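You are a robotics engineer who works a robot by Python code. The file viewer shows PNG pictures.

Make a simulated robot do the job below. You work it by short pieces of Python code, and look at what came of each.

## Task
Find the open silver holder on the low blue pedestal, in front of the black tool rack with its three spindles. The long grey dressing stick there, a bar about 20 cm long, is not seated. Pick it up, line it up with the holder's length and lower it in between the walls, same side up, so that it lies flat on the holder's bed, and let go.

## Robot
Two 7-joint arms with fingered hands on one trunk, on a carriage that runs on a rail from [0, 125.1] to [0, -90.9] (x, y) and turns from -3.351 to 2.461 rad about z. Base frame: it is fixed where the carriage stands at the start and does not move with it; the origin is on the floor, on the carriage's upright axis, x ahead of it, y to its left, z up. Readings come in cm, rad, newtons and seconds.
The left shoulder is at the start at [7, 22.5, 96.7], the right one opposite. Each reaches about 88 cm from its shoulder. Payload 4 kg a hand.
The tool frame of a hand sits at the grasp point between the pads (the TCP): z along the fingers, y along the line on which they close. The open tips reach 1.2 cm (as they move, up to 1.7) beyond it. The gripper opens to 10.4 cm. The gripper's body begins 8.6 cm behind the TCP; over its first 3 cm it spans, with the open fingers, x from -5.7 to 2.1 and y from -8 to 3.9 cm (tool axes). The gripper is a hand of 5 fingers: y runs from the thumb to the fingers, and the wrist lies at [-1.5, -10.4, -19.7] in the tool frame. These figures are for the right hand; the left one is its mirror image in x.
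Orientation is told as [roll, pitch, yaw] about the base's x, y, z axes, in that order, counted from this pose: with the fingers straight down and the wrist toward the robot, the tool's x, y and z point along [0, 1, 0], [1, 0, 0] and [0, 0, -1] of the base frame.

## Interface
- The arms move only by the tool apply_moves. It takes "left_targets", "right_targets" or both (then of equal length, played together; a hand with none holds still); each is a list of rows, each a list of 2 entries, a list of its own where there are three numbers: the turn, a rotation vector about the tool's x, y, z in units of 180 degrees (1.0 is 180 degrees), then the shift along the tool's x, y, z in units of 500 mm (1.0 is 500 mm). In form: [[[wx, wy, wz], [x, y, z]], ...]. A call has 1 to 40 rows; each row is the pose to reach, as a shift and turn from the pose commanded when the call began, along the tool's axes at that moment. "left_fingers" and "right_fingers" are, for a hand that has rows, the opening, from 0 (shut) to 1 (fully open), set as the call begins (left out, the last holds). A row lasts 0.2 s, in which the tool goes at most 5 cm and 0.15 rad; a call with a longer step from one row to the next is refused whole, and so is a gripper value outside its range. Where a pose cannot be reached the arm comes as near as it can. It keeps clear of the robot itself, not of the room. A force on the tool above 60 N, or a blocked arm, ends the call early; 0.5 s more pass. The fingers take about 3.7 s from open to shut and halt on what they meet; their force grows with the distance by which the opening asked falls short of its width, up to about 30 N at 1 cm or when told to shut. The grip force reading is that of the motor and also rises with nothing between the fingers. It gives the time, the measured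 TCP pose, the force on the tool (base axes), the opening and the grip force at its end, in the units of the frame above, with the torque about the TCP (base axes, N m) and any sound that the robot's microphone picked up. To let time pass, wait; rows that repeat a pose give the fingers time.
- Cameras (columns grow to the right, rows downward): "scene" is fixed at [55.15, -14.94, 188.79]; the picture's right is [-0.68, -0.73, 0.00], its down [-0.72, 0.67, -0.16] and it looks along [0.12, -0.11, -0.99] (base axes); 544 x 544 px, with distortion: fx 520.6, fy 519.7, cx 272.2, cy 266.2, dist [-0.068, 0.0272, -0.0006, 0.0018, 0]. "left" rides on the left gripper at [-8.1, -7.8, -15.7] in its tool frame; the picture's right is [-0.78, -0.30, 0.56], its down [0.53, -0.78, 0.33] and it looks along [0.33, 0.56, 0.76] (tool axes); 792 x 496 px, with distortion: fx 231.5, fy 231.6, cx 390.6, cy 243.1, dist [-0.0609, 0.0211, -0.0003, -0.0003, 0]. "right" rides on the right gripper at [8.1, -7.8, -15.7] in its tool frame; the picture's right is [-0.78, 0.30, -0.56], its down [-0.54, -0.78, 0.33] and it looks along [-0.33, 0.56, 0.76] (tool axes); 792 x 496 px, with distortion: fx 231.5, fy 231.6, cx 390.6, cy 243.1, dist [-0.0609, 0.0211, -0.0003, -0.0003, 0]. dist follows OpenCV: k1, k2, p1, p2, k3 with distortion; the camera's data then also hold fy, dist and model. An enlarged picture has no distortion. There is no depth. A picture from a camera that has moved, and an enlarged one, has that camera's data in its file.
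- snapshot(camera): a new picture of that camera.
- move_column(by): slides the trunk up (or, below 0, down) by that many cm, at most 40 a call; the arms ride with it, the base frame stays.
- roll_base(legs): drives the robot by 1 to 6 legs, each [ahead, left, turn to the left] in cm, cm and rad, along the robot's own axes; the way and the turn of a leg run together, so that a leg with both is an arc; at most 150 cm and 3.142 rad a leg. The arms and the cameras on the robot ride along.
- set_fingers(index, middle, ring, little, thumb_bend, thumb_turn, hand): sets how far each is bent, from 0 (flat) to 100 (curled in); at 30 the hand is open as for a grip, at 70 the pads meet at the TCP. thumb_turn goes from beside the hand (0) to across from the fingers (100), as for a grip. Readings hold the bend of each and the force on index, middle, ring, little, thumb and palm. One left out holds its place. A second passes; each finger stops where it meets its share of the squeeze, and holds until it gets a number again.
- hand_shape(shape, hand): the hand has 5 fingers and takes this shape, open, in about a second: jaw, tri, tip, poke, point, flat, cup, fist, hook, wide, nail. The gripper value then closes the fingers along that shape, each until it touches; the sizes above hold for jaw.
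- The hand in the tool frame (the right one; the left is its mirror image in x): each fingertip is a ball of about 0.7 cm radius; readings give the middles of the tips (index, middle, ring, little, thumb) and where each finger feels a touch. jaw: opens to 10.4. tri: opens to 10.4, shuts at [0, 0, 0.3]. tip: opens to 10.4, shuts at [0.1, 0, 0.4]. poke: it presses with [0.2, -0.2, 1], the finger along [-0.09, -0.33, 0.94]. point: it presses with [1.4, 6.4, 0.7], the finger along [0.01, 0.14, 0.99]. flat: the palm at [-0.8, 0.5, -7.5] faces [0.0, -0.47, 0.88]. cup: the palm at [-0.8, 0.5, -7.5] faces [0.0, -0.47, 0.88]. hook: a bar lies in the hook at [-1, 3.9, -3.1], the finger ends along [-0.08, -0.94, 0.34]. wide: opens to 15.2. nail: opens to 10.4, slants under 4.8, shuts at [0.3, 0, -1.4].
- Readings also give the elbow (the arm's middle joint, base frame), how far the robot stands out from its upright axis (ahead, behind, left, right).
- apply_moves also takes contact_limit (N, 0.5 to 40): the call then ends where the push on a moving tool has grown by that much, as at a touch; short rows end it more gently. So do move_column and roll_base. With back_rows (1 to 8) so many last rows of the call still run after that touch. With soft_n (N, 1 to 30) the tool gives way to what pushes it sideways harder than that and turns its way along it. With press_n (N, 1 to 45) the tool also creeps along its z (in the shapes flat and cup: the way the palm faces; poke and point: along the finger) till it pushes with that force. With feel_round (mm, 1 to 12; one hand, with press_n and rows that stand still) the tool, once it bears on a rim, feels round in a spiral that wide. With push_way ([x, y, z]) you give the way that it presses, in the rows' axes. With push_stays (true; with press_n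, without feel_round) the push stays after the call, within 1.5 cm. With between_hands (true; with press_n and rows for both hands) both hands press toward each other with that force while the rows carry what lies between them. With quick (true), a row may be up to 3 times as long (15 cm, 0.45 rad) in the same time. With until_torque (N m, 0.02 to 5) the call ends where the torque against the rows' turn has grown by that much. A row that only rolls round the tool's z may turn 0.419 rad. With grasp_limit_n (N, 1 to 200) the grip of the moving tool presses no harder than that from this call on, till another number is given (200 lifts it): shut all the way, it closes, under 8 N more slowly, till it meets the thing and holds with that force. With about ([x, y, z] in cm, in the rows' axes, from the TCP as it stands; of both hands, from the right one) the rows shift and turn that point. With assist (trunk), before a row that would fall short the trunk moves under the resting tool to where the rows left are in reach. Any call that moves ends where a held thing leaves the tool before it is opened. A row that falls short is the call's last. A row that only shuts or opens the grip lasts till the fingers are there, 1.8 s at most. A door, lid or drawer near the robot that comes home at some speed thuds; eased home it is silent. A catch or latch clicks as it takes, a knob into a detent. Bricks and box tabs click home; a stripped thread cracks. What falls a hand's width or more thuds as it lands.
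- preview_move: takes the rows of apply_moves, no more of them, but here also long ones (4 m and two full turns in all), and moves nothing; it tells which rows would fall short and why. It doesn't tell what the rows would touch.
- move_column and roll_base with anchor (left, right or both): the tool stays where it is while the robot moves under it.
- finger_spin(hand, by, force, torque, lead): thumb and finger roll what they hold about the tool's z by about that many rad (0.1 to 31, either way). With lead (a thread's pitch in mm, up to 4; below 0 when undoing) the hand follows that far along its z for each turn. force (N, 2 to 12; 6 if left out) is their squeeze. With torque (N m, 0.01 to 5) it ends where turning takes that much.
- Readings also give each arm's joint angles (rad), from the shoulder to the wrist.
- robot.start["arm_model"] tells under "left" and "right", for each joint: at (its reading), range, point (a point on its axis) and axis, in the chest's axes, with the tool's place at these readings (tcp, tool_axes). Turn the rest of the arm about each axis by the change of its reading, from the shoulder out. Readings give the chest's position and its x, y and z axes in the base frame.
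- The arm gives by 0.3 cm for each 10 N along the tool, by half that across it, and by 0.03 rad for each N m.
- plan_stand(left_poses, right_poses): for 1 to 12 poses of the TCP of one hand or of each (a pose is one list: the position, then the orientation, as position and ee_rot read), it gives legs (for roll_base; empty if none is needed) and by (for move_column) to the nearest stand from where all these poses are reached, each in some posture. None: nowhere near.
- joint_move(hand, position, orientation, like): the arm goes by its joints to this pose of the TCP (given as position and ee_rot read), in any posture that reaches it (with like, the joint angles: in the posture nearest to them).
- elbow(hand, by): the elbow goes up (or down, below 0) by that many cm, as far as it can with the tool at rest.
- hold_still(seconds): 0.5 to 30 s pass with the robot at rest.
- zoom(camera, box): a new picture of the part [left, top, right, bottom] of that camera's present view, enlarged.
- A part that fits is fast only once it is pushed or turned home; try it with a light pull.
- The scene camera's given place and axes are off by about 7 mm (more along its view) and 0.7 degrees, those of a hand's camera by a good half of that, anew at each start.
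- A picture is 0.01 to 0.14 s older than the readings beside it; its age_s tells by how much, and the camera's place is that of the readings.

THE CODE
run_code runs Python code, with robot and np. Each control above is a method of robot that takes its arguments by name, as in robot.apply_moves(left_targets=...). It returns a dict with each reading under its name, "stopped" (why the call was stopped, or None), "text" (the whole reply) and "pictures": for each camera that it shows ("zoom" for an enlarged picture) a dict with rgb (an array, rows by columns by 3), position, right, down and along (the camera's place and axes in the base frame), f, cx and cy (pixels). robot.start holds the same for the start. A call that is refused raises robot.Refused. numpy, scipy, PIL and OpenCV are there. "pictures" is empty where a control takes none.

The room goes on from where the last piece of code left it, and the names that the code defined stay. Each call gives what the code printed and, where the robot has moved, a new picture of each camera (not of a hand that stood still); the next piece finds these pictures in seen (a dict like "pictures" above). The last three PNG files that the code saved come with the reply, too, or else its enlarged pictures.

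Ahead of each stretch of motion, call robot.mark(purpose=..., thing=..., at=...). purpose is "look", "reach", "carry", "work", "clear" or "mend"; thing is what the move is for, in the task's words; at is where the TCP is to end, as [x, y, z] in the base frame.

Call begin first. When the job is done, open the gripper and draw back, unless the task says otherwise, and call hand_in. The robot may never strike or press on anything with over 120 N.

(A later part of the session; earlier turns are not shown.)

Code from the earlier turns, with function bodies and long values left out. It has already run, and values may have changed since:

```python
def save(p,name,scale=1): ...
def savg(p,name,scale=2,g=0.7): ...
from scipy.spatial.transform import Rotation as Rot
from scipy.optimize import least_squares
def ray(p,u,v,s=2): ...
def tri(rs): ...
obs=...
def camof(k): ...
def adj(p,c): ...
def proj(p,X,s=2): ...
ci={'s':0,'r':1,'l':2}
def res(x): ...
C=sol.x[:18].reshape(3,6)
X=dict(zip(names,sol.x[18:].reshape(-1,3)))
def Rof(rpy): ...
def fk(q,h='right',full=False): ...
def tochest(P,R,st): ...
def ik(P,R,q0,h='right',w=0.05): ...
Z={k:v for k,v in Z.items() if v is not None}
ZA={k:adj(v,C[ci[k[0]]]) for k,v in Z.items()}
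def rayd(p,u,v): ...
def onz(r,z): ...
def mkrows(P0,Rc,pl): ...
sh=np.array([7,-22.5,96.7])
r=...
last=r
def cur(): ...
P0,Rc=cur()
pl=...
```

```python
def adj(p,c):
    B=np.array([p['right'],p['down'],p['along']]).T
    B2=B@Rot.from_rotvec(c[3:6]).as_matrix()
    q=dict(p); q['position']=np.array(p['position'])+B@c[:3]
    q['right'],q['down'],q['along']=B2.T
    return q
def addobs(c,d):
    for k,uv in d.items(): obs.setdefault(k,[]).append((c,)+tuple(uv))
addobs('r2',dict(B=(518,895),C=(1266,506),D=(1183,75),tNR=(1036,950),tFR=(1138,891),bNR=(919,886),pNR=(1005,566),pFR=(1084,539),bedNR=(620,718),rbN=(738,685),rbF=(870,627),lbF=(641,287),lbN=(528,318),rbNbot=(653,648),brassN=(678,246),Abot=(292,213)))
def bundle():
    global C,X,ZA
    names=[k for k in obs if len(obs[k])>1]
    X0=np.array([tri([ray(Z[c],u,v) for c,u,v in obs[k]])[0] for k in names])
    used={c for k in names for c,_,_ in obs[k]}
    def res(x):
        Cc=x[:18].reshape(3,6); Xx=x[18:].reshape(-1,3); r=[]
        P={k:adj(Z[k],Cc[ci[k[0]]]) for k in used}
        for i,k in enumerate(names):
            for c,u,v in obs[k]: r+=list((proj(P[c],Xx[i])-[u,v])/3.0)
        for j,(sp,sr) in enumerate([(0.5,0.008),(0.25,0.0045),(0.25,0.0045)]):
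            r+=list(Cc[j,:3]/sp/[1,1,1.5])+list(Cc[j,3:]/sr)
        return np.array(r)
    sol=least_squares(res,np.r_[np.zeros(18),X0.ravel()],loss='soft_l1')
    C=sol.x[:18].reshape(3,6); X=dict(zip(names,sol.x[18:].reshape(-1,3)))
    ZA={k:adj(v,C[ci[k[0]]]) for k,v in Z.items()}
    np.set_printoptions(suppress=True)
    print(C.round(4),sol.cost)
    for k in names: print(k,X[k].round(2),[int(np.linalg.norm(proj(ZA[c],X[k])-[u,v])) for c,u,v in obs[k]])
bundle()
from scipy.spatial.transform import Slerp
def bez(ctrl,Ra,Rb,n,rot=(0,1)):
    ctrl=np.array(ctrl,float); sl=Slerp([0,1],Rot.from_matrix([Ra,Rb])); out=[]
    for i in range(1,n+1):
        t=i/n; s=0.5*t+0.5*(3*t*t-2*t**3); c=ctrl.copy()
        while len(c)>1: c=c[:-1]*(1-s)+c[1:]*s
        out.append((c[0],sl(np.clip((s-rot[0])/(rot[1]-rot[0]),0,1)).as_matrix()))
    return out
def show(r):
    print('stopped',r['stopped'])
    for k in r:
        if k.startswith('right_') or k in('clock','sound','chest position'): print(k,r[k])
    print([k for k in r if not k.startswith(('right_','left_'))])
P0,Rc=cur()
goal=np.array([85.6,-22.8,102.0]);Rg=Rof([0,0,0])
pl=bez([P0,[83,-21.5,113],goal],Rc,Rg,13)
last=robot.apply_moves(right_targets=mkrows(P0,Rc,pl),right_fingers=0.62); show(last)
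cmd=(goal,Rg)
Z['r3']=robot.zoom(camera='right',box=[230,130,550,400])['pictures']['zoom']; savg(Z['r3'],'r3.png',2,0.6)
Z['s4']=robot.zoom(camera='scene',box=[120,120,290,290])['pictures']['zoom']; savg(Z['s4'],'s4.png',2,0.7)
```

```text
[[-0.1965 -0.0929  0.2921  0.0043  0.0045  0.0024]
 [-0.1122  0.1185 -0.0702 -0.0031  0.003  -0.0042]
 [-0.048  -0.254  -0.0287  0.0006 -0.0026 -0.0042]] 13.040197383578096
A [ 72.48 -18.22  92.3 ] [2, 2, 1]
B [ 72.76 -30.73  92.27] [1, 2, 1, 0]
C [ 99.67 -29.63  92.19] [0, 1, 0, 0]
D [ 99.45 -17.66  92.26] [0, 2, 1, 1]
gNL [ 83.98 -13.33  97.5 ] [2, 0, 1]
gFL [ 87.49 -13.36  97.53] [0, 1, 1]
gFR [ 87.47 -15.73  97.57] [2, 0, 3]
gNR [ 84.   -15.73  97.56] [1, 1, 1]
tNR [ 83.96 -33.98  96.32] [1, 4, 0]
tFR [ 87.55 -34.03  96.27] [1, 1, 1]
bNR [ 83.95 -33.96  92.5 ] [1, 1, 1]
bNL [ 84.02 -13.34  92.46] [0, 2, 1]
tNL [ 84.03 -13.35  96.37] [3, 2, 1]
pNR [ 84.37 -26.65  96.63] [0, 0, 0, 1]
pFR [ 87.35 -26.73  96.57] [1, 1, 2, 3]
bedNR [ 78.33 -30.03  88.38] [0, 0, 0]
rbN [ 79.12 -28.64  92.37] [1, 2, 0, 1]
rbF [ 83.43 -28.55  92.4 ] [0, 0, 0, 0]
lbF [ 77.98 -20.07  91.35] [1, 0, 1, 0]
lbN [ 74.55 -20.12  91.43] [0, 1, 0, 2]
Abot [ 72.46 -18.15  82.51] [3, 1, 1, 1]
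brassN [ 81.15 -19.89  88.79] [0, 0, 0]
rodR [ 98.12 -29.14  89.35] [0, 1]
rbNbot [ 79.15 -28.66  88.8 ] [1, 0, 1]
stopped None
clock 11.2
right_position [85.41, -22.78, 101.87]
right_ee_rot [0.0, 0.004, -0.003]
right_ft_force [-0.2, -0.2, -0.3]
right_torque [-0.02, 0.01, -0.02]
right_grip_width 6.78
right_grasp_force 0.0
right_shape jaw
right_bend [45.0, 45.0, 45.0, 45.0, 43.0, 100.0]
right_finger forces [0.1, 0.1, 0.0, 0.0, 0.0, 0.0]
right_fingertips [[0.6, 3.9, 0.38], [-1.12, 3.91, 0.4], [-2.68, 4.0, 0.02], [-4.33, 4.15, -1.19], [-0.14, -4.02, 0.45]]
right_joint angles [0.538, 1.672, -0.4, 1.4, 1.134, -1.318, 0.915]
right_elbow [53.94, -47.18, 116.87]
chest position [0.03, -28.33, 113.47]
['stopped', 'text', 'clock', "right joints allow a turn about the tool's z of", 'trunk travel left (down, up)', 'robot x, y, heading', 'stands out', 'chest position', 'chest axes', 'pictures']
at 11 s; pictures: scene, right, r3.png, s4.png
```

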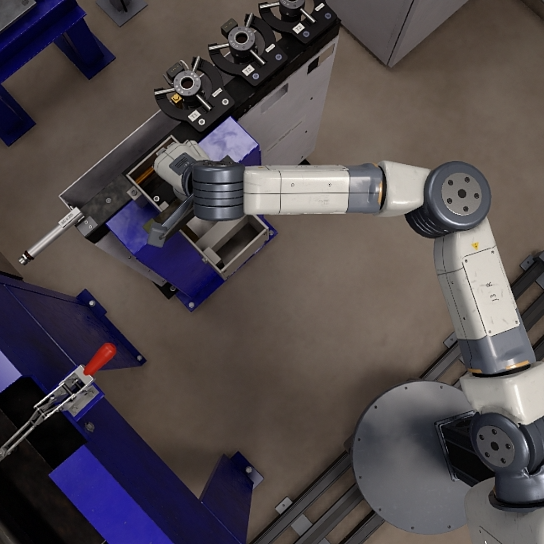

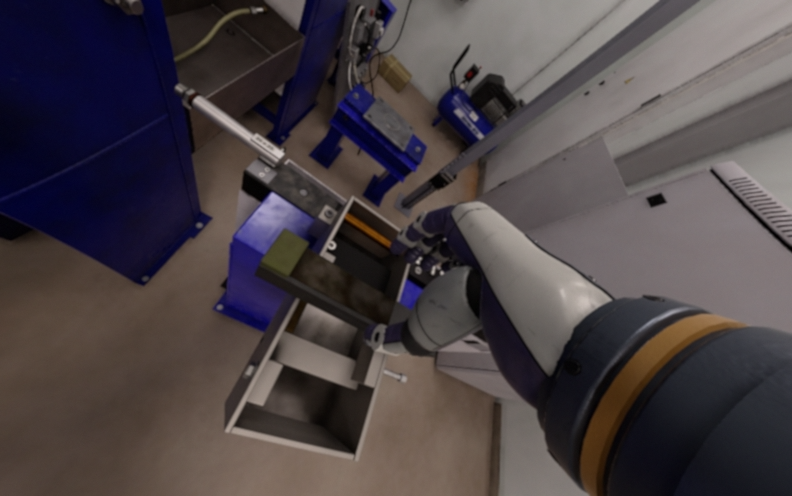

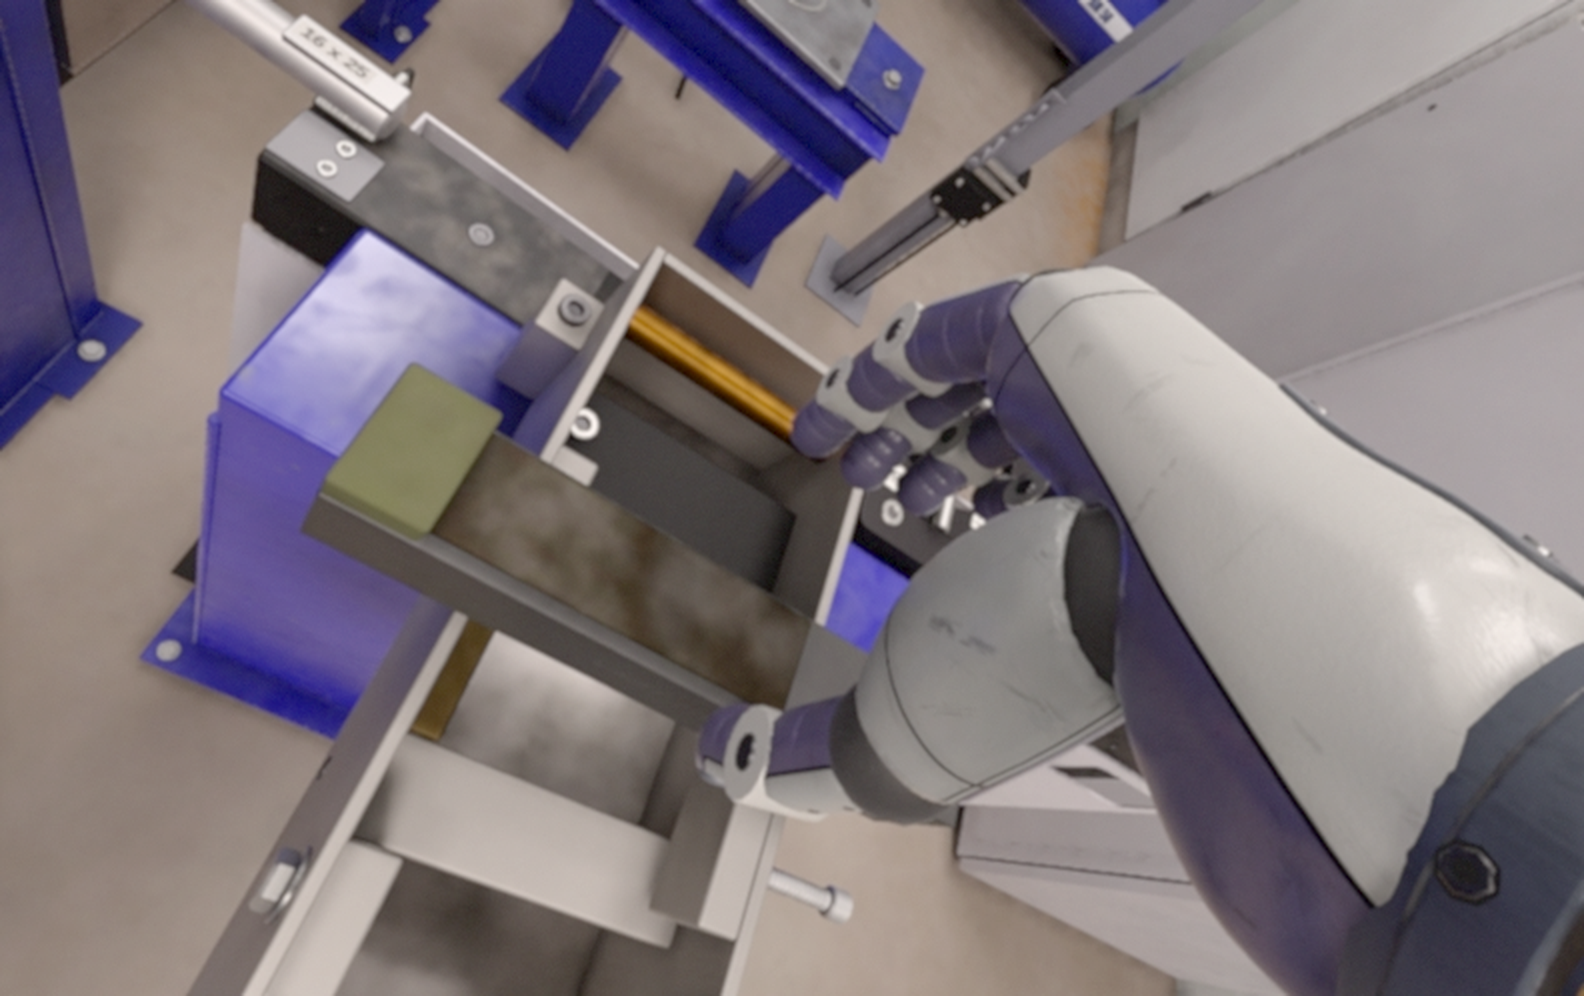

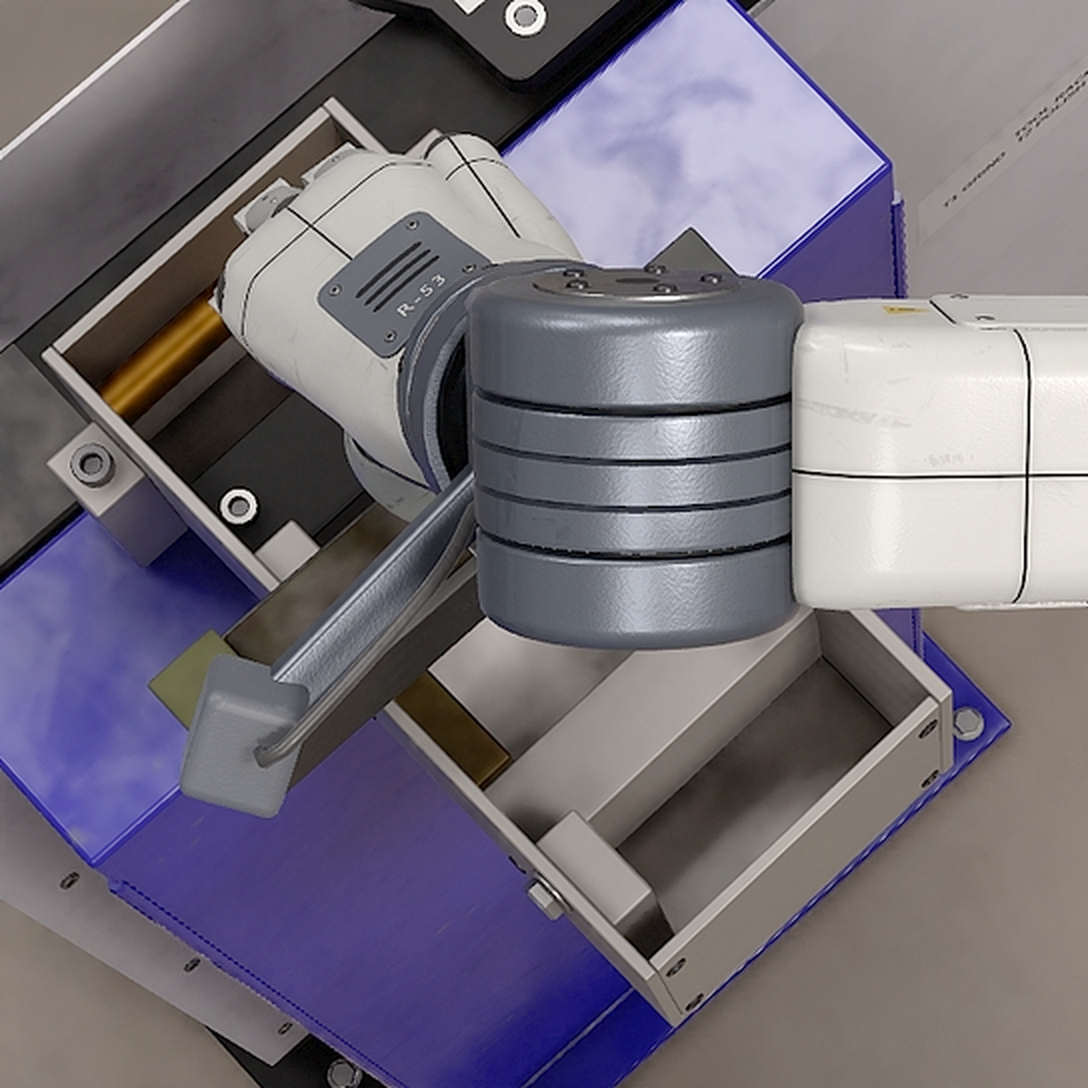

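```python
addobs('r3',dict(D=(658,246),gNL=(325,480),gFL=(412,363),gFR=(502,413),gNR=(428,532),tNL=(318,495),bNL=(303,531),pFR=(813,622),lbF=(403,858),rbN=(697,926),bedNR=(668,947),brassN=(439,738),lblk=(600,467),blkFR=(796,516)))
addobs('s1',dict(lblk=(518,836),blkFR=(787,367)))
bundle()
Z['r4']=robot.zoom(camera='right',box=[200,180,440,480])['pictures']['zoom']; savg(Z['r4'],'r4.png',2,0.6)
# finger joints in tool frame
P0,Rc=cur()
def intool(p,u,v,xpl):
    o,d=ray(p,u,v); o=Rc.T@(o-P0); d=Rc.T@d; return (o+d*(xpl-o[0])/d[0]).round(2)
for n,uv,xp in [('idx tip',(818,432),0.6),('idx DIP',(833,378),1.45),('idx PIP',(895,330),1.65),('mid tip',(868,463),-1.12),('mid PIP?',(950,435),-1.9),('ring tip',(925,488),-2.68),('thumb IP',(745,750),0.85)]:
    print(n,intool(ZA['r3'],*uv,xp))
print(last["right joints allow a turn about the tool's z of"])
```

```text
[[-0.228   0.0416  1.04    0.      0.0072  0.0018]
 [-0.3604 -0.0392 -0.2652 -0.0039  0.0007 -0.0055]
 [ 0.0448 -0.1144 -0.3669 -0.0005 -0.0002 -0.0033]] 17.668095439529004
A [ 71.75 -18.05  92.95] [2, 2, 1]
B [ 72.02 -30.37  92.95] [1, 2, 1, 0]
C [ 98.45 -29.26  92.85] [0, 1, 0, 1]
D [ 98.24 -17.49  92.9 ] [0, 2, 1, 2, 0]
gNL [ 83.1  -13.24  98.04] [3, 1, 1, 1]
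gFL [ 86.52 -13.26  98.08] [1, 1, 1, 1]
gFR [ 86.52 -15.59  98.12] [1, 0, 3, 1]
gNR [ 83.12 -15.6   98.1 ] [1, 1, 1, 1]
tNR [ 83.05 -33.55  96.92] [1, 4, 0]
tFR [ 86.57 -33.6   96.86] [1, 1, 1]
bNR [ 83.02 -33.53  93.17] [1, 1, 1]
bNL [ 83.1  -13.25  93.09] [0, 2, 1, 1]
tNL [ 83.1  -13.25  96.96] [2, 3, 1, 1]
pNR [ 83.45 -26.34  97.21] [0, 0, 0, 1]
pFR [ 86.38 -26.41  97.15] [1, 1, 2, 2, 0]
bedNR [ 77.46 -29.66  89.13] [0, 0, 0, 1]
rbN [ 78.25 -28.28  93.05] [1, 2, 0, 1, 3]
rbF [ 82.5  -28.2   93.06] [0, 0, 0, 1]
lbF [ 77.17 -19.87  92.  ] [0, 1, 2, 0, 1]
lbN [ 73.78 -19.91  92.1 ] [0, 1, 1, 2]
Abot [ 71.68 -17.98  83.34] [3, 0, 1, 2]
brassN [ 80.28 -19.68  89.46] [0, 0, 0, 1]
rodR [ 96.92 -28.77  90.07] [1, 1]
rbNbot [ 78.28 -28.32  89.53] [1, 1, 1]
lblk [ 89.49 -19.6   92.12] [0, 0]
blkFR [ 93.86 -28.89  88.85] [1, 0]
idx tip [0.6  3.55 0.12]
idx DIP [ 1.45  4.06 -1.38]
idx PIP [ 1.65  4.1  -3.9 ]
mid tip [-1.12  3.68  0.16]
mid PIP? [-1.9   4.31 -1.97]
ring tip [-2.68  3.65 -0.42]
thumb IP [ 0.85 -4.74 -1.99]
[0.873, -1.745]
at 11 s; pictures: r4.png
```

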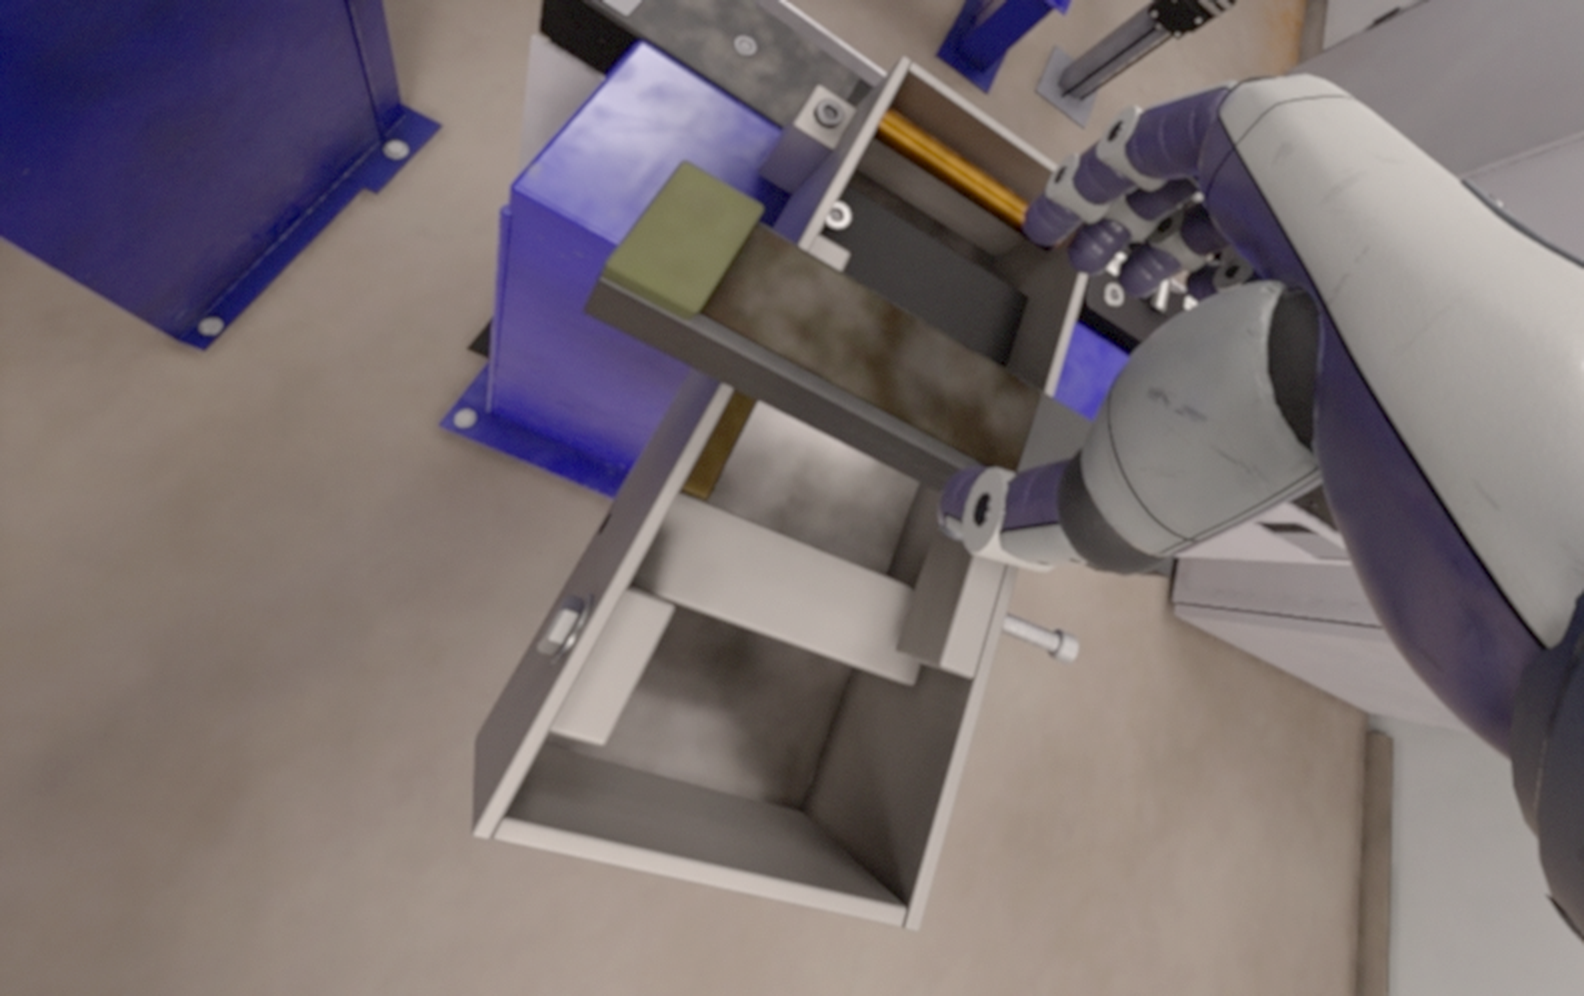

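```python
addobs('r4',dict(A=(473,834),B=(919,930),D=(904,57),lbN=(603,745),lbF=(674,606)))
vw={'r1':0,'r2':1,'r3':2,'r4':2,'l1':3,'l2':3}
tips=np.array(last['right_fingertips'])
known=[('r3',P0+Rc@tips[0],(816,434)),('r3',P0+Rc@tips[1],(866,465)),('r3',P0+Rc@tips[2],(923,490))]
print('cam in tool',Rc.T@(Z['r3']['position']-P0))
def bundle2(pr=True,sp_=0.12,sr_=0.002):
    global C,X,ZA,V
    names=[k for k in obs if len(obs[k])>1]
    X0=np.array([tri([ray(Z[c],u,v) for c,u,v in obs[k]])[0] for k in names])
    used={c for k in names for c,_,_ in obs[k]}
    nv=max(vw.values())+1; n0=18+6*nv
    def res(x):
        Cc=x[:18].reshape(3,6); Vv=x[18:n0].reshape(-1,6); Xx=x[n0:].reshape(-1,3); r=[]
        P={k:adj(Z[k],Cc[ci[k[0]]]+(Vv[vw[k]] if k in vw else 0)) for k in used}
        for i,k in enumerate(names):
            for c,u,v in obs[k]: r+=list((proj(P[c],Xx[i])-[u,v])/2.0)
        for c,Xk,uv in known: r+=list((proj(adj(Z[c],Cc[1]),Xk)-uv)/6.0)
        for j,(sp,sr) in enumerate([(0.45,0.007),(0.25,0.004),(0.25,0.004)]):
            r+=list(Cc[j,:3]/sp/[1,1,1.5])+list(Cc[j,3:]/sr)
        r+=list((Vv/([sp_]*3+[sr_]*3)).ravel())
        return np.array(r)
    sol=least_squares(res,np.r_[np.zeros(n0),X0.ravel()])
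    C=sol.x[:18].reshape(3,6); V=sol.x[18:n0].reshape(-1,6); X=dict(zip(names,sol.x[n0:].reshape(-1,3)))
    ZA={k:adj(v,C[ci[k[0]]]+(V[vw[k]] if k in vw else 0)) for k,v in Z.items()}
    sd=np.sqrt(np.diag(np.linalg.inv(sol.jac.T@sol.jac)))[n0:].reshape(-1,3)
    print(C.round(4),'\n',V.round(4),sol.cost)
    for i,k in enumerate(names): print(k,X[k].round(2),sd[i].round(2),[int(np.linalg.norm(proj(ZA[c],X[k])-[u,v])) for c,u,v in obs[k]])
bundle2()
```

```text
cam in tool [  8.03698376  -7.74732385 -15.77913702]
[[-0.2624  0.1341  0.9488  0.0012  0.0054  0.0034]
 [-0.3665 -0.1343 -0.1385 -0.0015  0.0009 -0.0038]
 [-0.0412 -0.0634 -0.1887  0.0007 -0.0022 -0.0018]] 
 [[-0.011   0.0895 -0.0194 -0.0011 -0.0009 -0.0015]
 [ 0.0678  0.0295 -0.0068 -0.0011  0.0022  0.0019]
 [-0.0444 -0.0411 -0.0072  0.0012 -0.0005 -0.0013]
 [-0.0095 -0.0146 -0.0193  0.0002 -0.0005 -0.0004]] 37.485150910522805
A [ 71.95 -17.91  92.76] [0.16 0.11 0.24] [2, 1, 1, 2]
B [ 72.21 -30.28  92.72] [0.16 0.12 0.24] [1, 1, 1, 0, 0]
C [ 98.75 -29.2   92.67] [0.24 0.15 0.26] [0, 1, 0, 0]
D [ 98.54 -17.38  92.75] [0.24 0.14 0.26] [0, 1, 1, 0, 1, 0]
gNL [ 83.34 -13.12  97.88] [0.18 0.12 0.23] [2, 1, 1, 1]
gFL [ 86.77 -13.14  97.94] [0.19 0.12 0.23] [1, 1, 1, 1]
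gFR [ 86.77 -15.48  97.97] [0.19 0.12 0.23] [2, 0, 3, 1]
gNR [ 83.36 -15.49  97.94] [0.18 0.12 0.23] [1, 1, 1, 1]
tNR [ 83.26 -33.49  96.73] [0.19 0.14 0.24] [1, 4, 0]
tFR [ 86.8  -33.54  96.69] [0.2  0.14 0.24] [0, 1, 0]
bNR [ 83.25 -33.47  92.96] [0.19 0.14 0.25] [0, 1, 1]
bNL [ 83.36 -13.12  92.91] [0.19 0.12 0.25] [0, 2, 1, 1]
tNL [ 83.34 -13.13  96.79] [0.18 0.12 0.23] [2, 2, 1, 1]
pNR [ 83.69 -26.26  97.03] [0.18 0.13 0.23] [0, 0, 0, 1]
pFR [ 86.63 -26.34  96.97] [0.19 0.13 0.23] [1, 1, 2, 3, 1]
bedNR [ 77.71 -29.58  88.88] [0.17 0.13 0.26] [0, 0, 0, 0]
rbN [ 78.49 -28.2   92.82] [0.17 0.13 0.24] [1, 2, 0, 1, 2]
rbF [ 82.75 -28.12  92.85] [0.18 0.13 0.24] [0, 0, 0, 0]
lbF [ 77.4  -19.75  91.8 ] [0.17 0.12 0.24] [1, 1, 2, 0, 1, 0]
lbN [ 74.   -19.79  91.89] [0.16 0.12 0.24] [0, 0, 1, 1, 0]
Abot [ 71.93 -17.83  83.07] [0.17 0.12 0.28] [2, 1, 1, 1]
brassN [ 80.53 -19.57  89.25] [0.18 0.12 0.26] [1, 0, 0, 1]
rodR [ 97.22 -28.71  89.86] [0.24 0.15 0.28] [0, 0]
rbNbot [ 78.52 -28.23  89.3 ] [0.18 0.13 0.26] [1, 1, 1]
lblk [ 89.75 -19.5   92.  ] [0.26 0.14 0.5 ] [0, 0]
blkFR [ 94.15 -28.82  88.69] [0.25 0.16 0.4 ] [0, 0]
at 11 s; pictures: none, as the robot has not moved
```

```python
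goal=np.array([85.1,-22.55,95.2]);Rg=Rof([0,0,0])
robot.mark(purpose="reach",thing="long grey dressing stick",at=list(map(float,goal)))
pl=bez([cmd[0],[85.1,-22.55,99.5],goal],cmd[1],Rg,6)
# the commanded pose sits about here, by the last readings
Pc=np.array([85.46,-22.8,101.92])
last=robot.apply_moves(right_targets=mkrows(Pc,cmd[1],pl)); show(last)
cmd=(goal,Rg)
if not last['stopped'] and np.linalg.norm(np.array(last['right_position'])-goal)<0.45 and max(last['right_finger forces'])<0.6:
    last=robot.apply_moves(right_targets=[[[0,0,0],[0,0,0]]],right_fingers=0); show(last)
Z['r5']=robot.zoom(camera='right',box=[200,160,480,440])['pictures']['zoom']; savg(Z['r5'],'r5.png',2,0.6)
```

```text
stopped None
clock 12.9
right_position [85.11, -22.59, 95.03]
right_ee_rot [-0.002, 0.004, -0.002]
right_ft_force [1.4, 0.4, 0.3]
right_torque [-0.01, -0.02, 0.0]
right_grip_width 6.78
right_grasp_force 0.0
right_shape jaw
right_bend [45.0, 45.0, 45.0, 45.0, 43.0, 100.0]
right_finger forces [0.0, 0.0, 0.0, 0.1, 0.0, 0.0]
right_fingertips [[0.6, 3.9, 0.38], [-1.12, 3.91, 0.4], [-2.68, 4.0, 0.02], [-4.33, 4.15, -1.19], [-0.14, -4.02, 0.45]]
right_joint angles [0.489, 1.703, -0.592, 1.443, 1.154, -1.119, 1.047]
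right_elbow [53.45, -47.68, 117.0]
chest position [0.03, -28.33, 113.47]
['stopped', 'text', 'clock', "right joints allow a turn about the tool's z of", 'trunk travel left (down, up)', 'robot x, y, heading', 'stands out', 'chest position', 'chest axes', 'pictures']
stopped None
clock 15.2
right_position [85.2, -22.6, 95.09]
right_ee_rot [-0.001, 0.006, 0.002]
right_ft_force [-0.7, -1.2, -0.7]
right_mean force [0.56, -0.19, -0.05]
right_torque [0.05, 0.04, 0.06]
right_grip_width 2.34
right_grasp_force 29.7
right_shape jaw
right_bend [60.0, 61.0, 61.0, 63.0, 56.0, 100.0]
right_finger forces [16.6, 8.2, 3.0, 2.1, 29.7, 0.0]
right_fingertips [[0.73, 1.94, 0.37], [-1.04, 1.92, 0.35], [-2.62, 1.94, -0.04], [-4.28, 1.92, -1.19], [0.14, -2.5, 0.25]]
right_touch [[0.75, 1.49, 0.44], [-1.11, 1.45, 0.41], [-2.75, 1.48, 0.02], [-4.3, 1.38, -1.15], [0.07, -2.07, 0.31]]
right_joint angles [0.489, 1.705, -0.593, 1.443, 1.157, -1.117, 1.044]
right_elbow [53.24, -47.82, 117.33]
chest position [0.04, -28.36, 113.47]
['stopped', 'text', 'clock', "right joints allow a turn about the tool's z of", 'trunk travel left (down, up)', 'robot x, y, heading', 'stands out', 'chest position', 'chest axes', 'pictures']
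at 15 s; pictures: scene, right, r5.png
```

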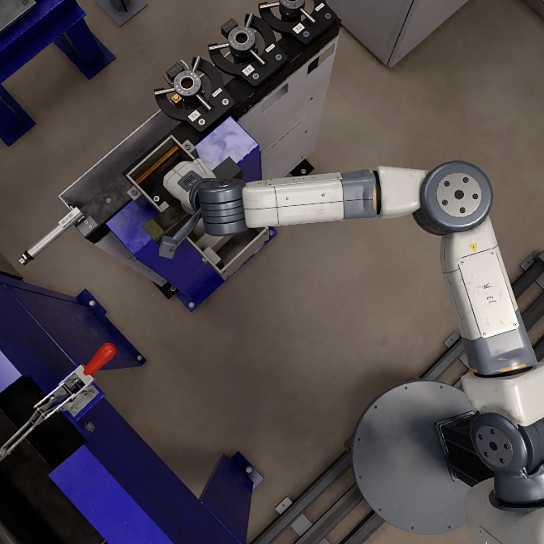

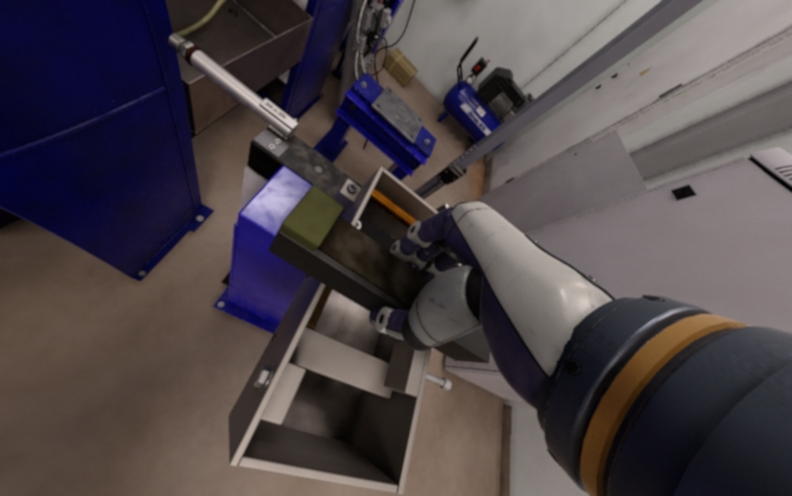

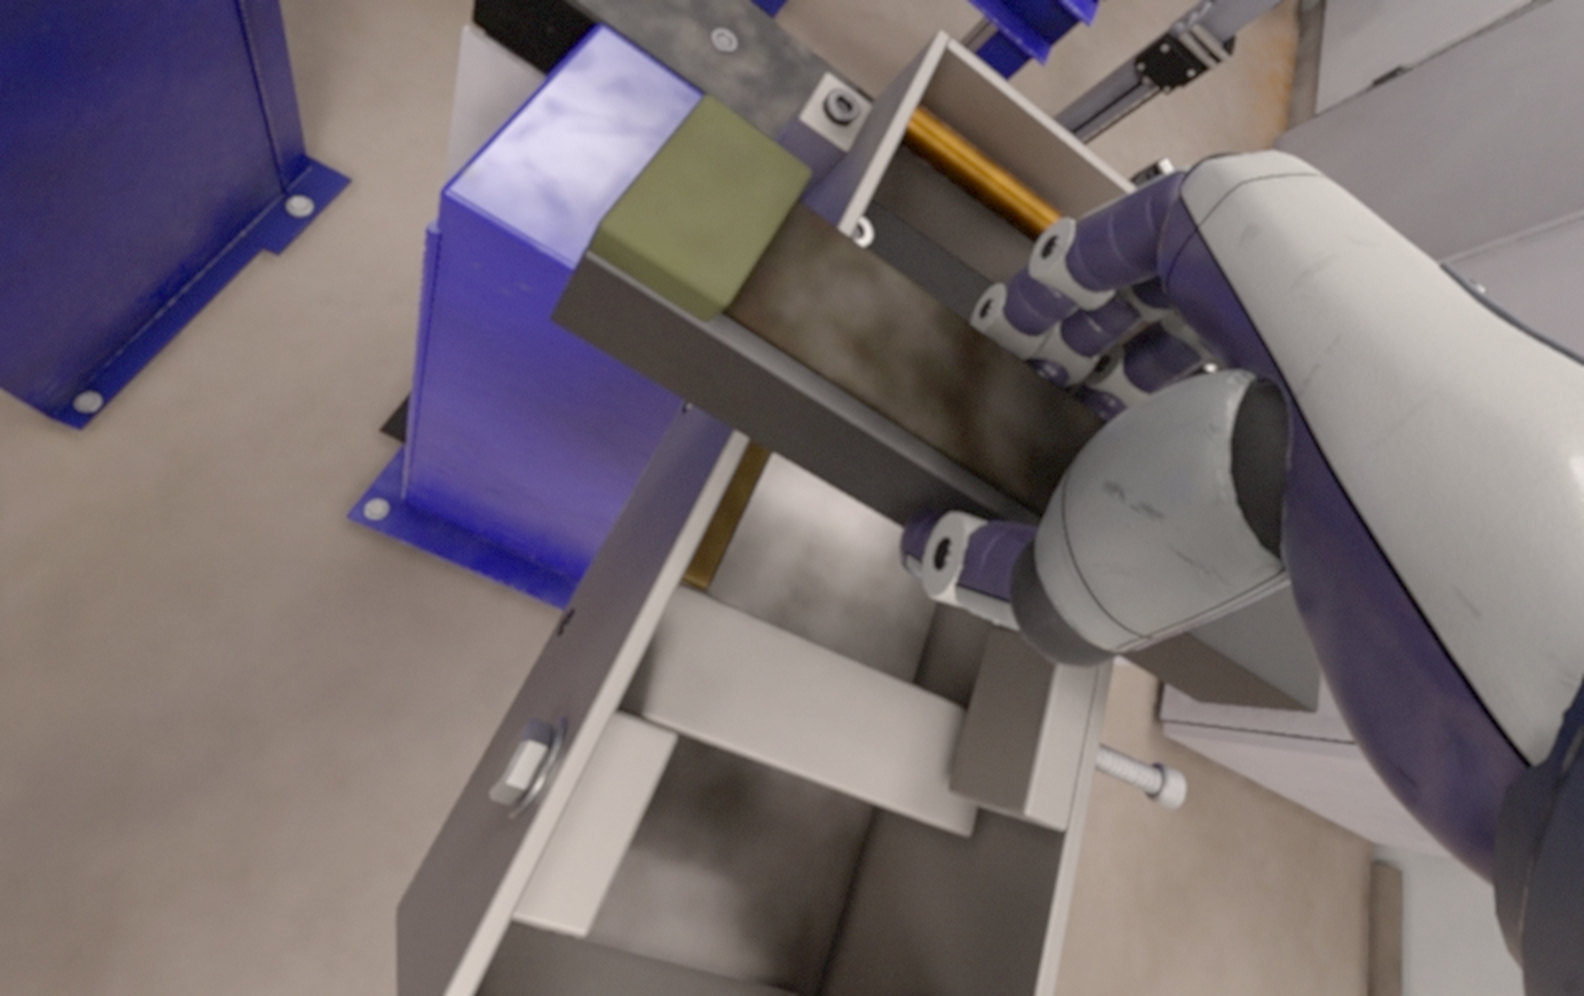

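```python
P5,R5=cur()
Z5=adj(Z['r5'],C[1])
for k,uv in dict(gNL=(600,229),gFL=(708,95),gFR=(812,172),gNR=(716,297),tNL=(588,253),bNL=(553,321),tNR=(1314,711),D=(943,31),lbN=(583,937),lbF=(678,735),rbN=(1024,817),bedNR=(970,837),brassN=(707,588)).items():
    print(k,(onz(ray(Z5,*uv),X[k][2])-X[k]).round(2))
yaw=np.pi/2+0.02
goal=np.array([84.0,-23.55,98.7]);Rg=Rof([0,0,yaw])
pl=[(cmd[0]+[0,0,0.5],cmd[1]),(cmd[0]+[0,0,1.3],cmd[1]),(cmd[0]+[0,0,2.2],cmd[1])]
pl+=bez([pl[-1][0],[85.0,-22.65,100.6],[84.2,-23.4,99.6],goal],cmd[1],Rg,15)
rows=mkrows(cmd[0],cmd[1],pl)
pv=robot.preview_move(right_targets=rows)['text']; print(pv)
if pv.startswith('every row'):
    robot.mark(purpose="carry",thing="long grey dressing stick",at=[84.0,-23.55,91.2])
    last=robot.apply_moves(right_targets=rows); show(last); cmd=(goal,Rg)
    Z['r6']=robot.zoom(camera='right',box=[200,160,480,440])['pictures']['zoom']; savg(Z['r6'],'r6.png',2,0.6)
    Z['s6']=robot.zoom(camera='scene',box=[120,120,290,290])['pictures']['zoom']; savg(Z['s6'],'s6.png',2,0.7)
```

```text
gNL [0.22 0.12 0.  ]
gFL [0.25 0.07 0.  ]
gFR [0.15 0.07 0.  ]
gNR [0.21 0.37 0.  ]
tNL [0.22 0.13 0.  ]
bNL [0.17 0.12 0.  ]
tNR [-0.27  0.17  0.  ]
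D [0.25 0.07 0.  ]
lbN [0.1  0.12 0.  ]
lbF [0.12 0.06 0.  ]
rbN [0.05 0.07 0.  ]
bedNR [0.11 0.02 0.  ]
brassN [0.14 0.06 0.  ]
every row is in reach
right fingertips at the last pose, as now bent (base frame): [[83.2, -21.7, 98.3], [85.0, -21.7, 98.3], [86.6, -21.7, 98.7], [88.3, -21.6, 99.9], [83.9, -26.1, 98.4]]
stopped None
clock 20.1
right_position [83.91, -23.45, 98.63]
right_ee_rot [0.005, -0.001, 1.588]
right_ft_force [-0.3, -0.1, -8.3]
right_torque [0.05, 0.0, -0.05]
right_grip_width 2.19
right_grasp_force 29.8
right_shape jaw
right_bend [61.0, 61.0, 61.0, 63.0, 56.0, 100.0]
right_finger forces [15.7, 9.2, 3.5, 1.6, 30.1, 0.0]
right_fingertips [[0.73, 1.94, 0.37], [-0.99, 1.92, 0.37], [-2.62, 1.94, -0.04], [-4.21, 1.84, -1.23], [0.14, -2.5, 0.25]]
right_touch [[0.73, 1.47, 0.44], [-0.97, 1.45, 0.44], [-2.67, 1.4, 0.02], [-4.2, 1.4, -1.19], [0.11, -2.13, 0.29]]
right_joint angles [0.958, 1.454, -0.565, 0.78, 1.843, -1.557, -1.171]
right_elbow [55.28, -42.74, 111.97]
chest position [0.16, -28.2, 113.59]
['stopped', 'text', 'clock', "right joints allow a turn about the tool's z of", 'trunk travel left (down, up)', 'robot x, y, heading', 'stands out', 'chest position', 'chest axes', 'pictures']
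at 20 s; pictures: scene, right, r6.png, s6.png
```

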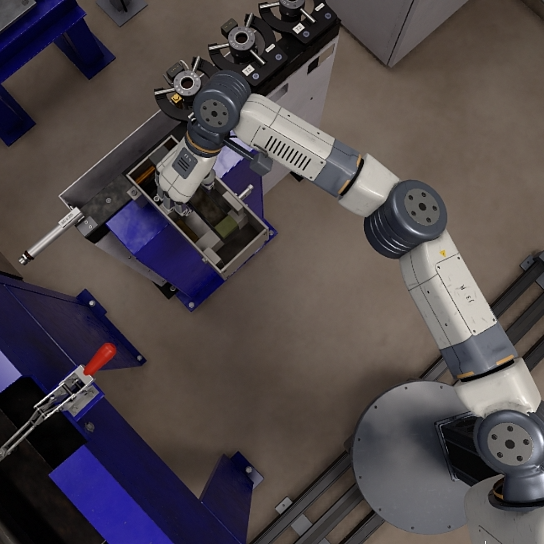

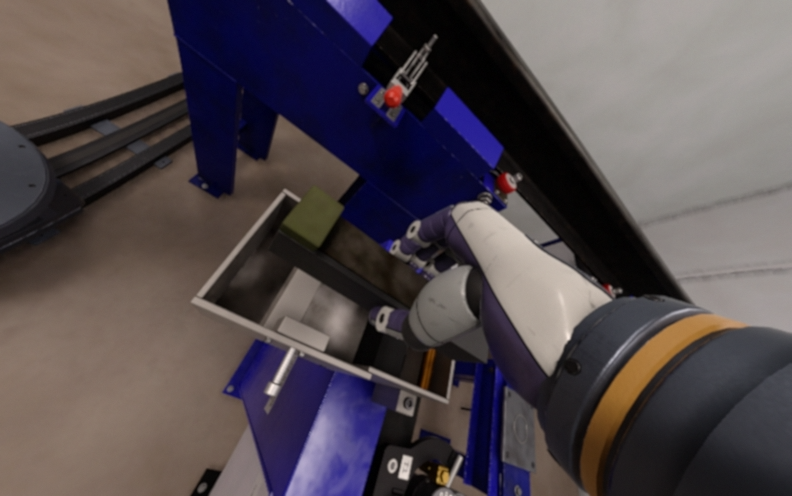

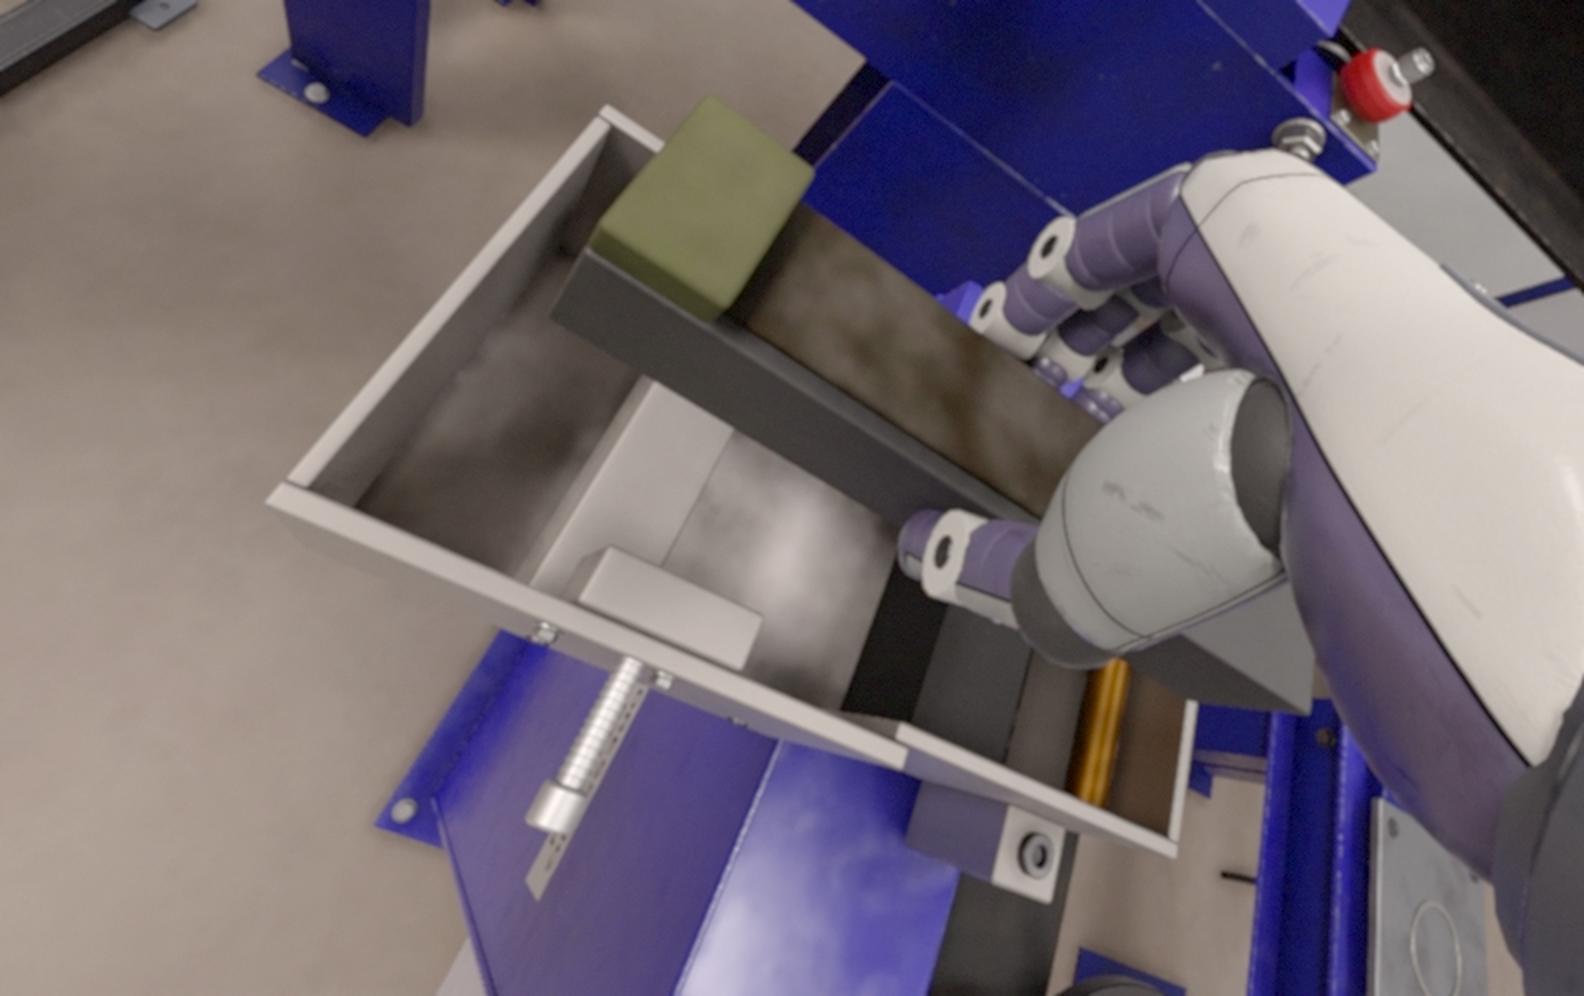

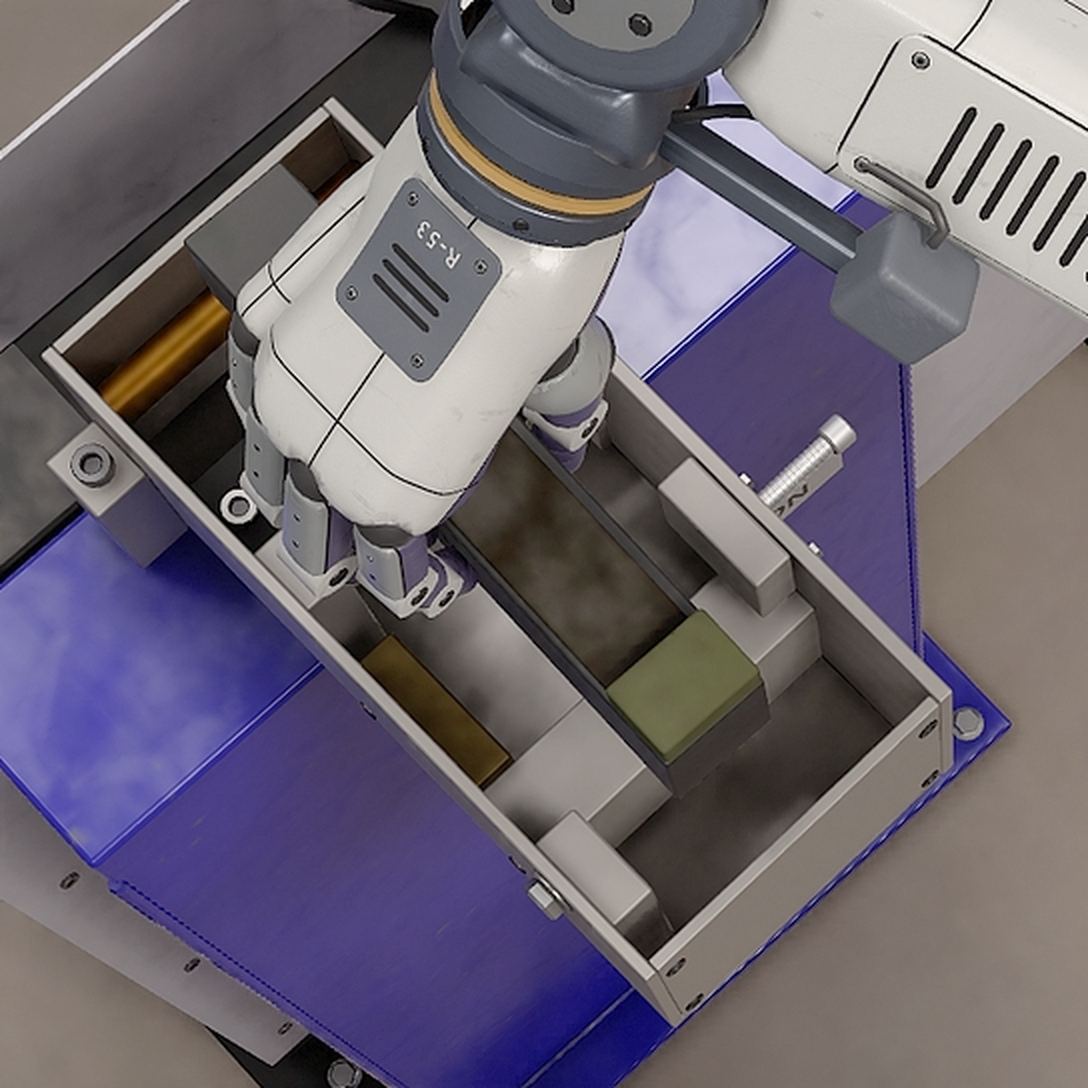

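```python
vw['r5']=4; vw['r6']=5
addobs('r5',dict(D=(943,31),lbN=(583,937),lbF=(678,735),rbN=(1024,817),bedNR=(970,837),brassN=(707,588)))
addobs('r6',dict(A=(607,104),B=(266,501),C=(1176,859),rbN=(610,547),rbF=(764,618),h_gNL=(602,229),h_gFL=(711,96),h_gFR=(815,171),h_bNL=(552,318),h_tNR=(1310,715)))
addobs('s6',dict(h_gNL=(760,675),h_gFL=(665,755),h_gFR=(607,690),h_bNL=(772,720),h_tNR=(281,161)))
bundle2()
zt=X['h_tNR'][2]
print('far other',onz(ray(ZA['s6'],185,241),zt).round(2))
print('rod near edge',onz(ray(ZA['s1'],684,255),X['rodR'][2]).round(2),onz(ray(ZA['s1'],230,665),X['rodR'][2]).round(2))
print('black near top edge r6',[onz(ray(ZA['r6'],*uv),88.8).round(2) for uv in [(912,718),(945,610),(1007,760),(1031,655)]],'s1',[onz(ray(ZA['s1'],*uv),88.8).round(2) for uv in [(937,520),(787,367)]])
P6,R6=cur()
for n,uv,z in [('mid PIP outer',(300,585),P6[2]+3.2),('idx PIP outer',(385,603),P6[2]+3.7),('ring',(255,505),P6[2]+3.4)]: print(n,onz(ray(ZA['s6'],*uv),z).round(2))
```

```text
[[-0.4382  0.1768  0.8998  0.002   0.0063  0.0026]
 [-0.405  -0.1523 -0.1452 -0.0009  0.0018 -0.0051]
 [-0.1041 -0.0506 -0.1632  0.001  -0.0022 -0.0026]] 
 [[ 0.0057  0.0543 -0.0326 -0.0006 -0.0009 -0.0009]
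 [ 0.0935  0.0167  0.0081 -0.001   0.0023  0.0016]
 [-0.0384 -0.1188 -0.0274  0.0014 -0.0004 -0.0009]
 [-0.024  -0.0117 -0.0167  0.0002 -0.0006 -0.0006]
 [ 0.0162  0.0677  0.0283 -0.0001 -0.0006 -0.0009]
 [-0.1038  0.0002 -0.0051 -0.0001  0.0004 -0.0002]] 44.16614318273222
A [ 72.02 -17.85  92.8 ] [0.09 0.08 0.17] [3, 1, 1, 2, 1]
B [ 72.29 -30.22  92.77] [0.09 0.08 0.17] [2, 0, 1, 0, 0, 0]
C [ 98.82 -29.12  92.73] [0.14 0.1  0.19] [1, 1, 1, 1, 0]
D [ 98.61 -17.3   92.81] [0.14 0.1  0.19] [0, 1, 0, 0, 1, 0, 0]
gNL [ 83.4  -13.05  97.92] [0.11 0.08 0.17] [2, 1, 1, 1]
gFL [ 86.84 -13.06  97.97] [0.11 0.09 0.17] [1, 1, 1, 1]
gFR [ 86.84 -15.41  98.01] [0.11 0.09 0.17] [2, 0, 3, 1]
gNR [ 83.43 -15.42  97.97] [0.1  0.08 0.17] [1, 1, 1, 1]
tNR [ 83.35 -33.43  96.77] [0.11 0.09 0.18] [1, 4, 0]
tFR [ 86.89 -33.48  96.73] [0.12 0.1  0.18] [0, 1, 0]
bNR [ 83.34 -33.41  93.  ] [0.12 0.1  0.19] [0, 1, 1]
bNL [ 83.43 -13.06  92.94] [0.11 0.09 0.18] [0, 2, 1, 1]
tNL [ 83.41 -13.06  96.82] [0.11 0.08 0.17] [2, 2, 1, 2]
pNR [ 83.76 -26.19  97.07] [0.11 0.09 0.17] [0, 0, 0, 1]
pFR [ 86.71 -26.27  97.02] [0.11 0.09 0.17] [1, 1, 2, 3, 1]
bedNR [ 77.79 -29.53  88.92] [0.1  0.09 0.18] [0, 0, 0, 0, 0]
rbN [ 78.56 -28.16  92.84] [0.1  0.08 0.17] [2, 2, 0, 1, 2, 2, 2]
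rbF [ 82.84 -28.08  92.87] [0.1  0.09 0.17] [1, 0, 0, 1, 1]
lbF [ 77.48 -19.7   91.82] [0.1  0.08 0.17] [1, 1, 2, 0, 1, 0, 1]
lbN [ 74.07 -19.73  91.9 ] [0.09 0.08 0.17] [0, 0, 1, 2, 0, 1]
Abot [ 72.   -17.78  83.09] [0.1  0.09 0.2 ] [2, 1, 1, 1]
brassN [ 80.62 -19.51  89.28] [0.1  0.08 0.19] [1, 0, 0, 1, 0]
rodR [ 97.3  -28.64  89.92] [0.14 0.11 0.2 ] [0, 0]
rbNbot [ 78.6  -28.18  89.34] [0.1  0.09 0.18] [1, 0, 1]
lblk [ 89.82 -19.43  92.05] [0.2  0.1  0.47] [0, 0]
blkFR [ 94.23 -28.75  88.75] [0.18 0.12 0.35] [0, 0]
h_gNL [ 74.68 -25.32 101.31] [0.09 0.09 0.19] [0, 1]
h_gFL [ 74.73 -21.95 101.53] [0.09 0.09 0.18] [0, 0]
h_gFR [ 77.06 -22.02 101.63] [0.1  0.09 0.18] [0, 0]
h_bNL [ 74.59 -25.29  96.33] [0.1  0.09 0.21] [1, 1]
h_tNR [ 95.04 -25.66 100.  ] [0.15 0.1  0.2 ] [1, 1]
far other [ 95.12 -22.18 100.  ]
rod near edge [ 96.55 -28.63  89.92] [ 96.31 -17.91  89.92]
black near top edge r6 [array([ 90.29, -28.2 ,  88.8 ]), array([ 90.17, -24.68,  88.8 ]), array([ 94.39, -28.11,  88.8 ]), array([ 94.23, -24.62,  88.8 ])] s1 [array([ 90.29, -28.79,  88.8 ]), array([ 94.21, -28.74,  88.8 ])]
mid PIP outer [ 84.82 -17.9  101.83]
idx PIP outer [ 82.73 -19.22 102.33]
ring [ 87.26 -18.48 102.03]
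at 20 s; pictures: none, as the robot has not moved
```

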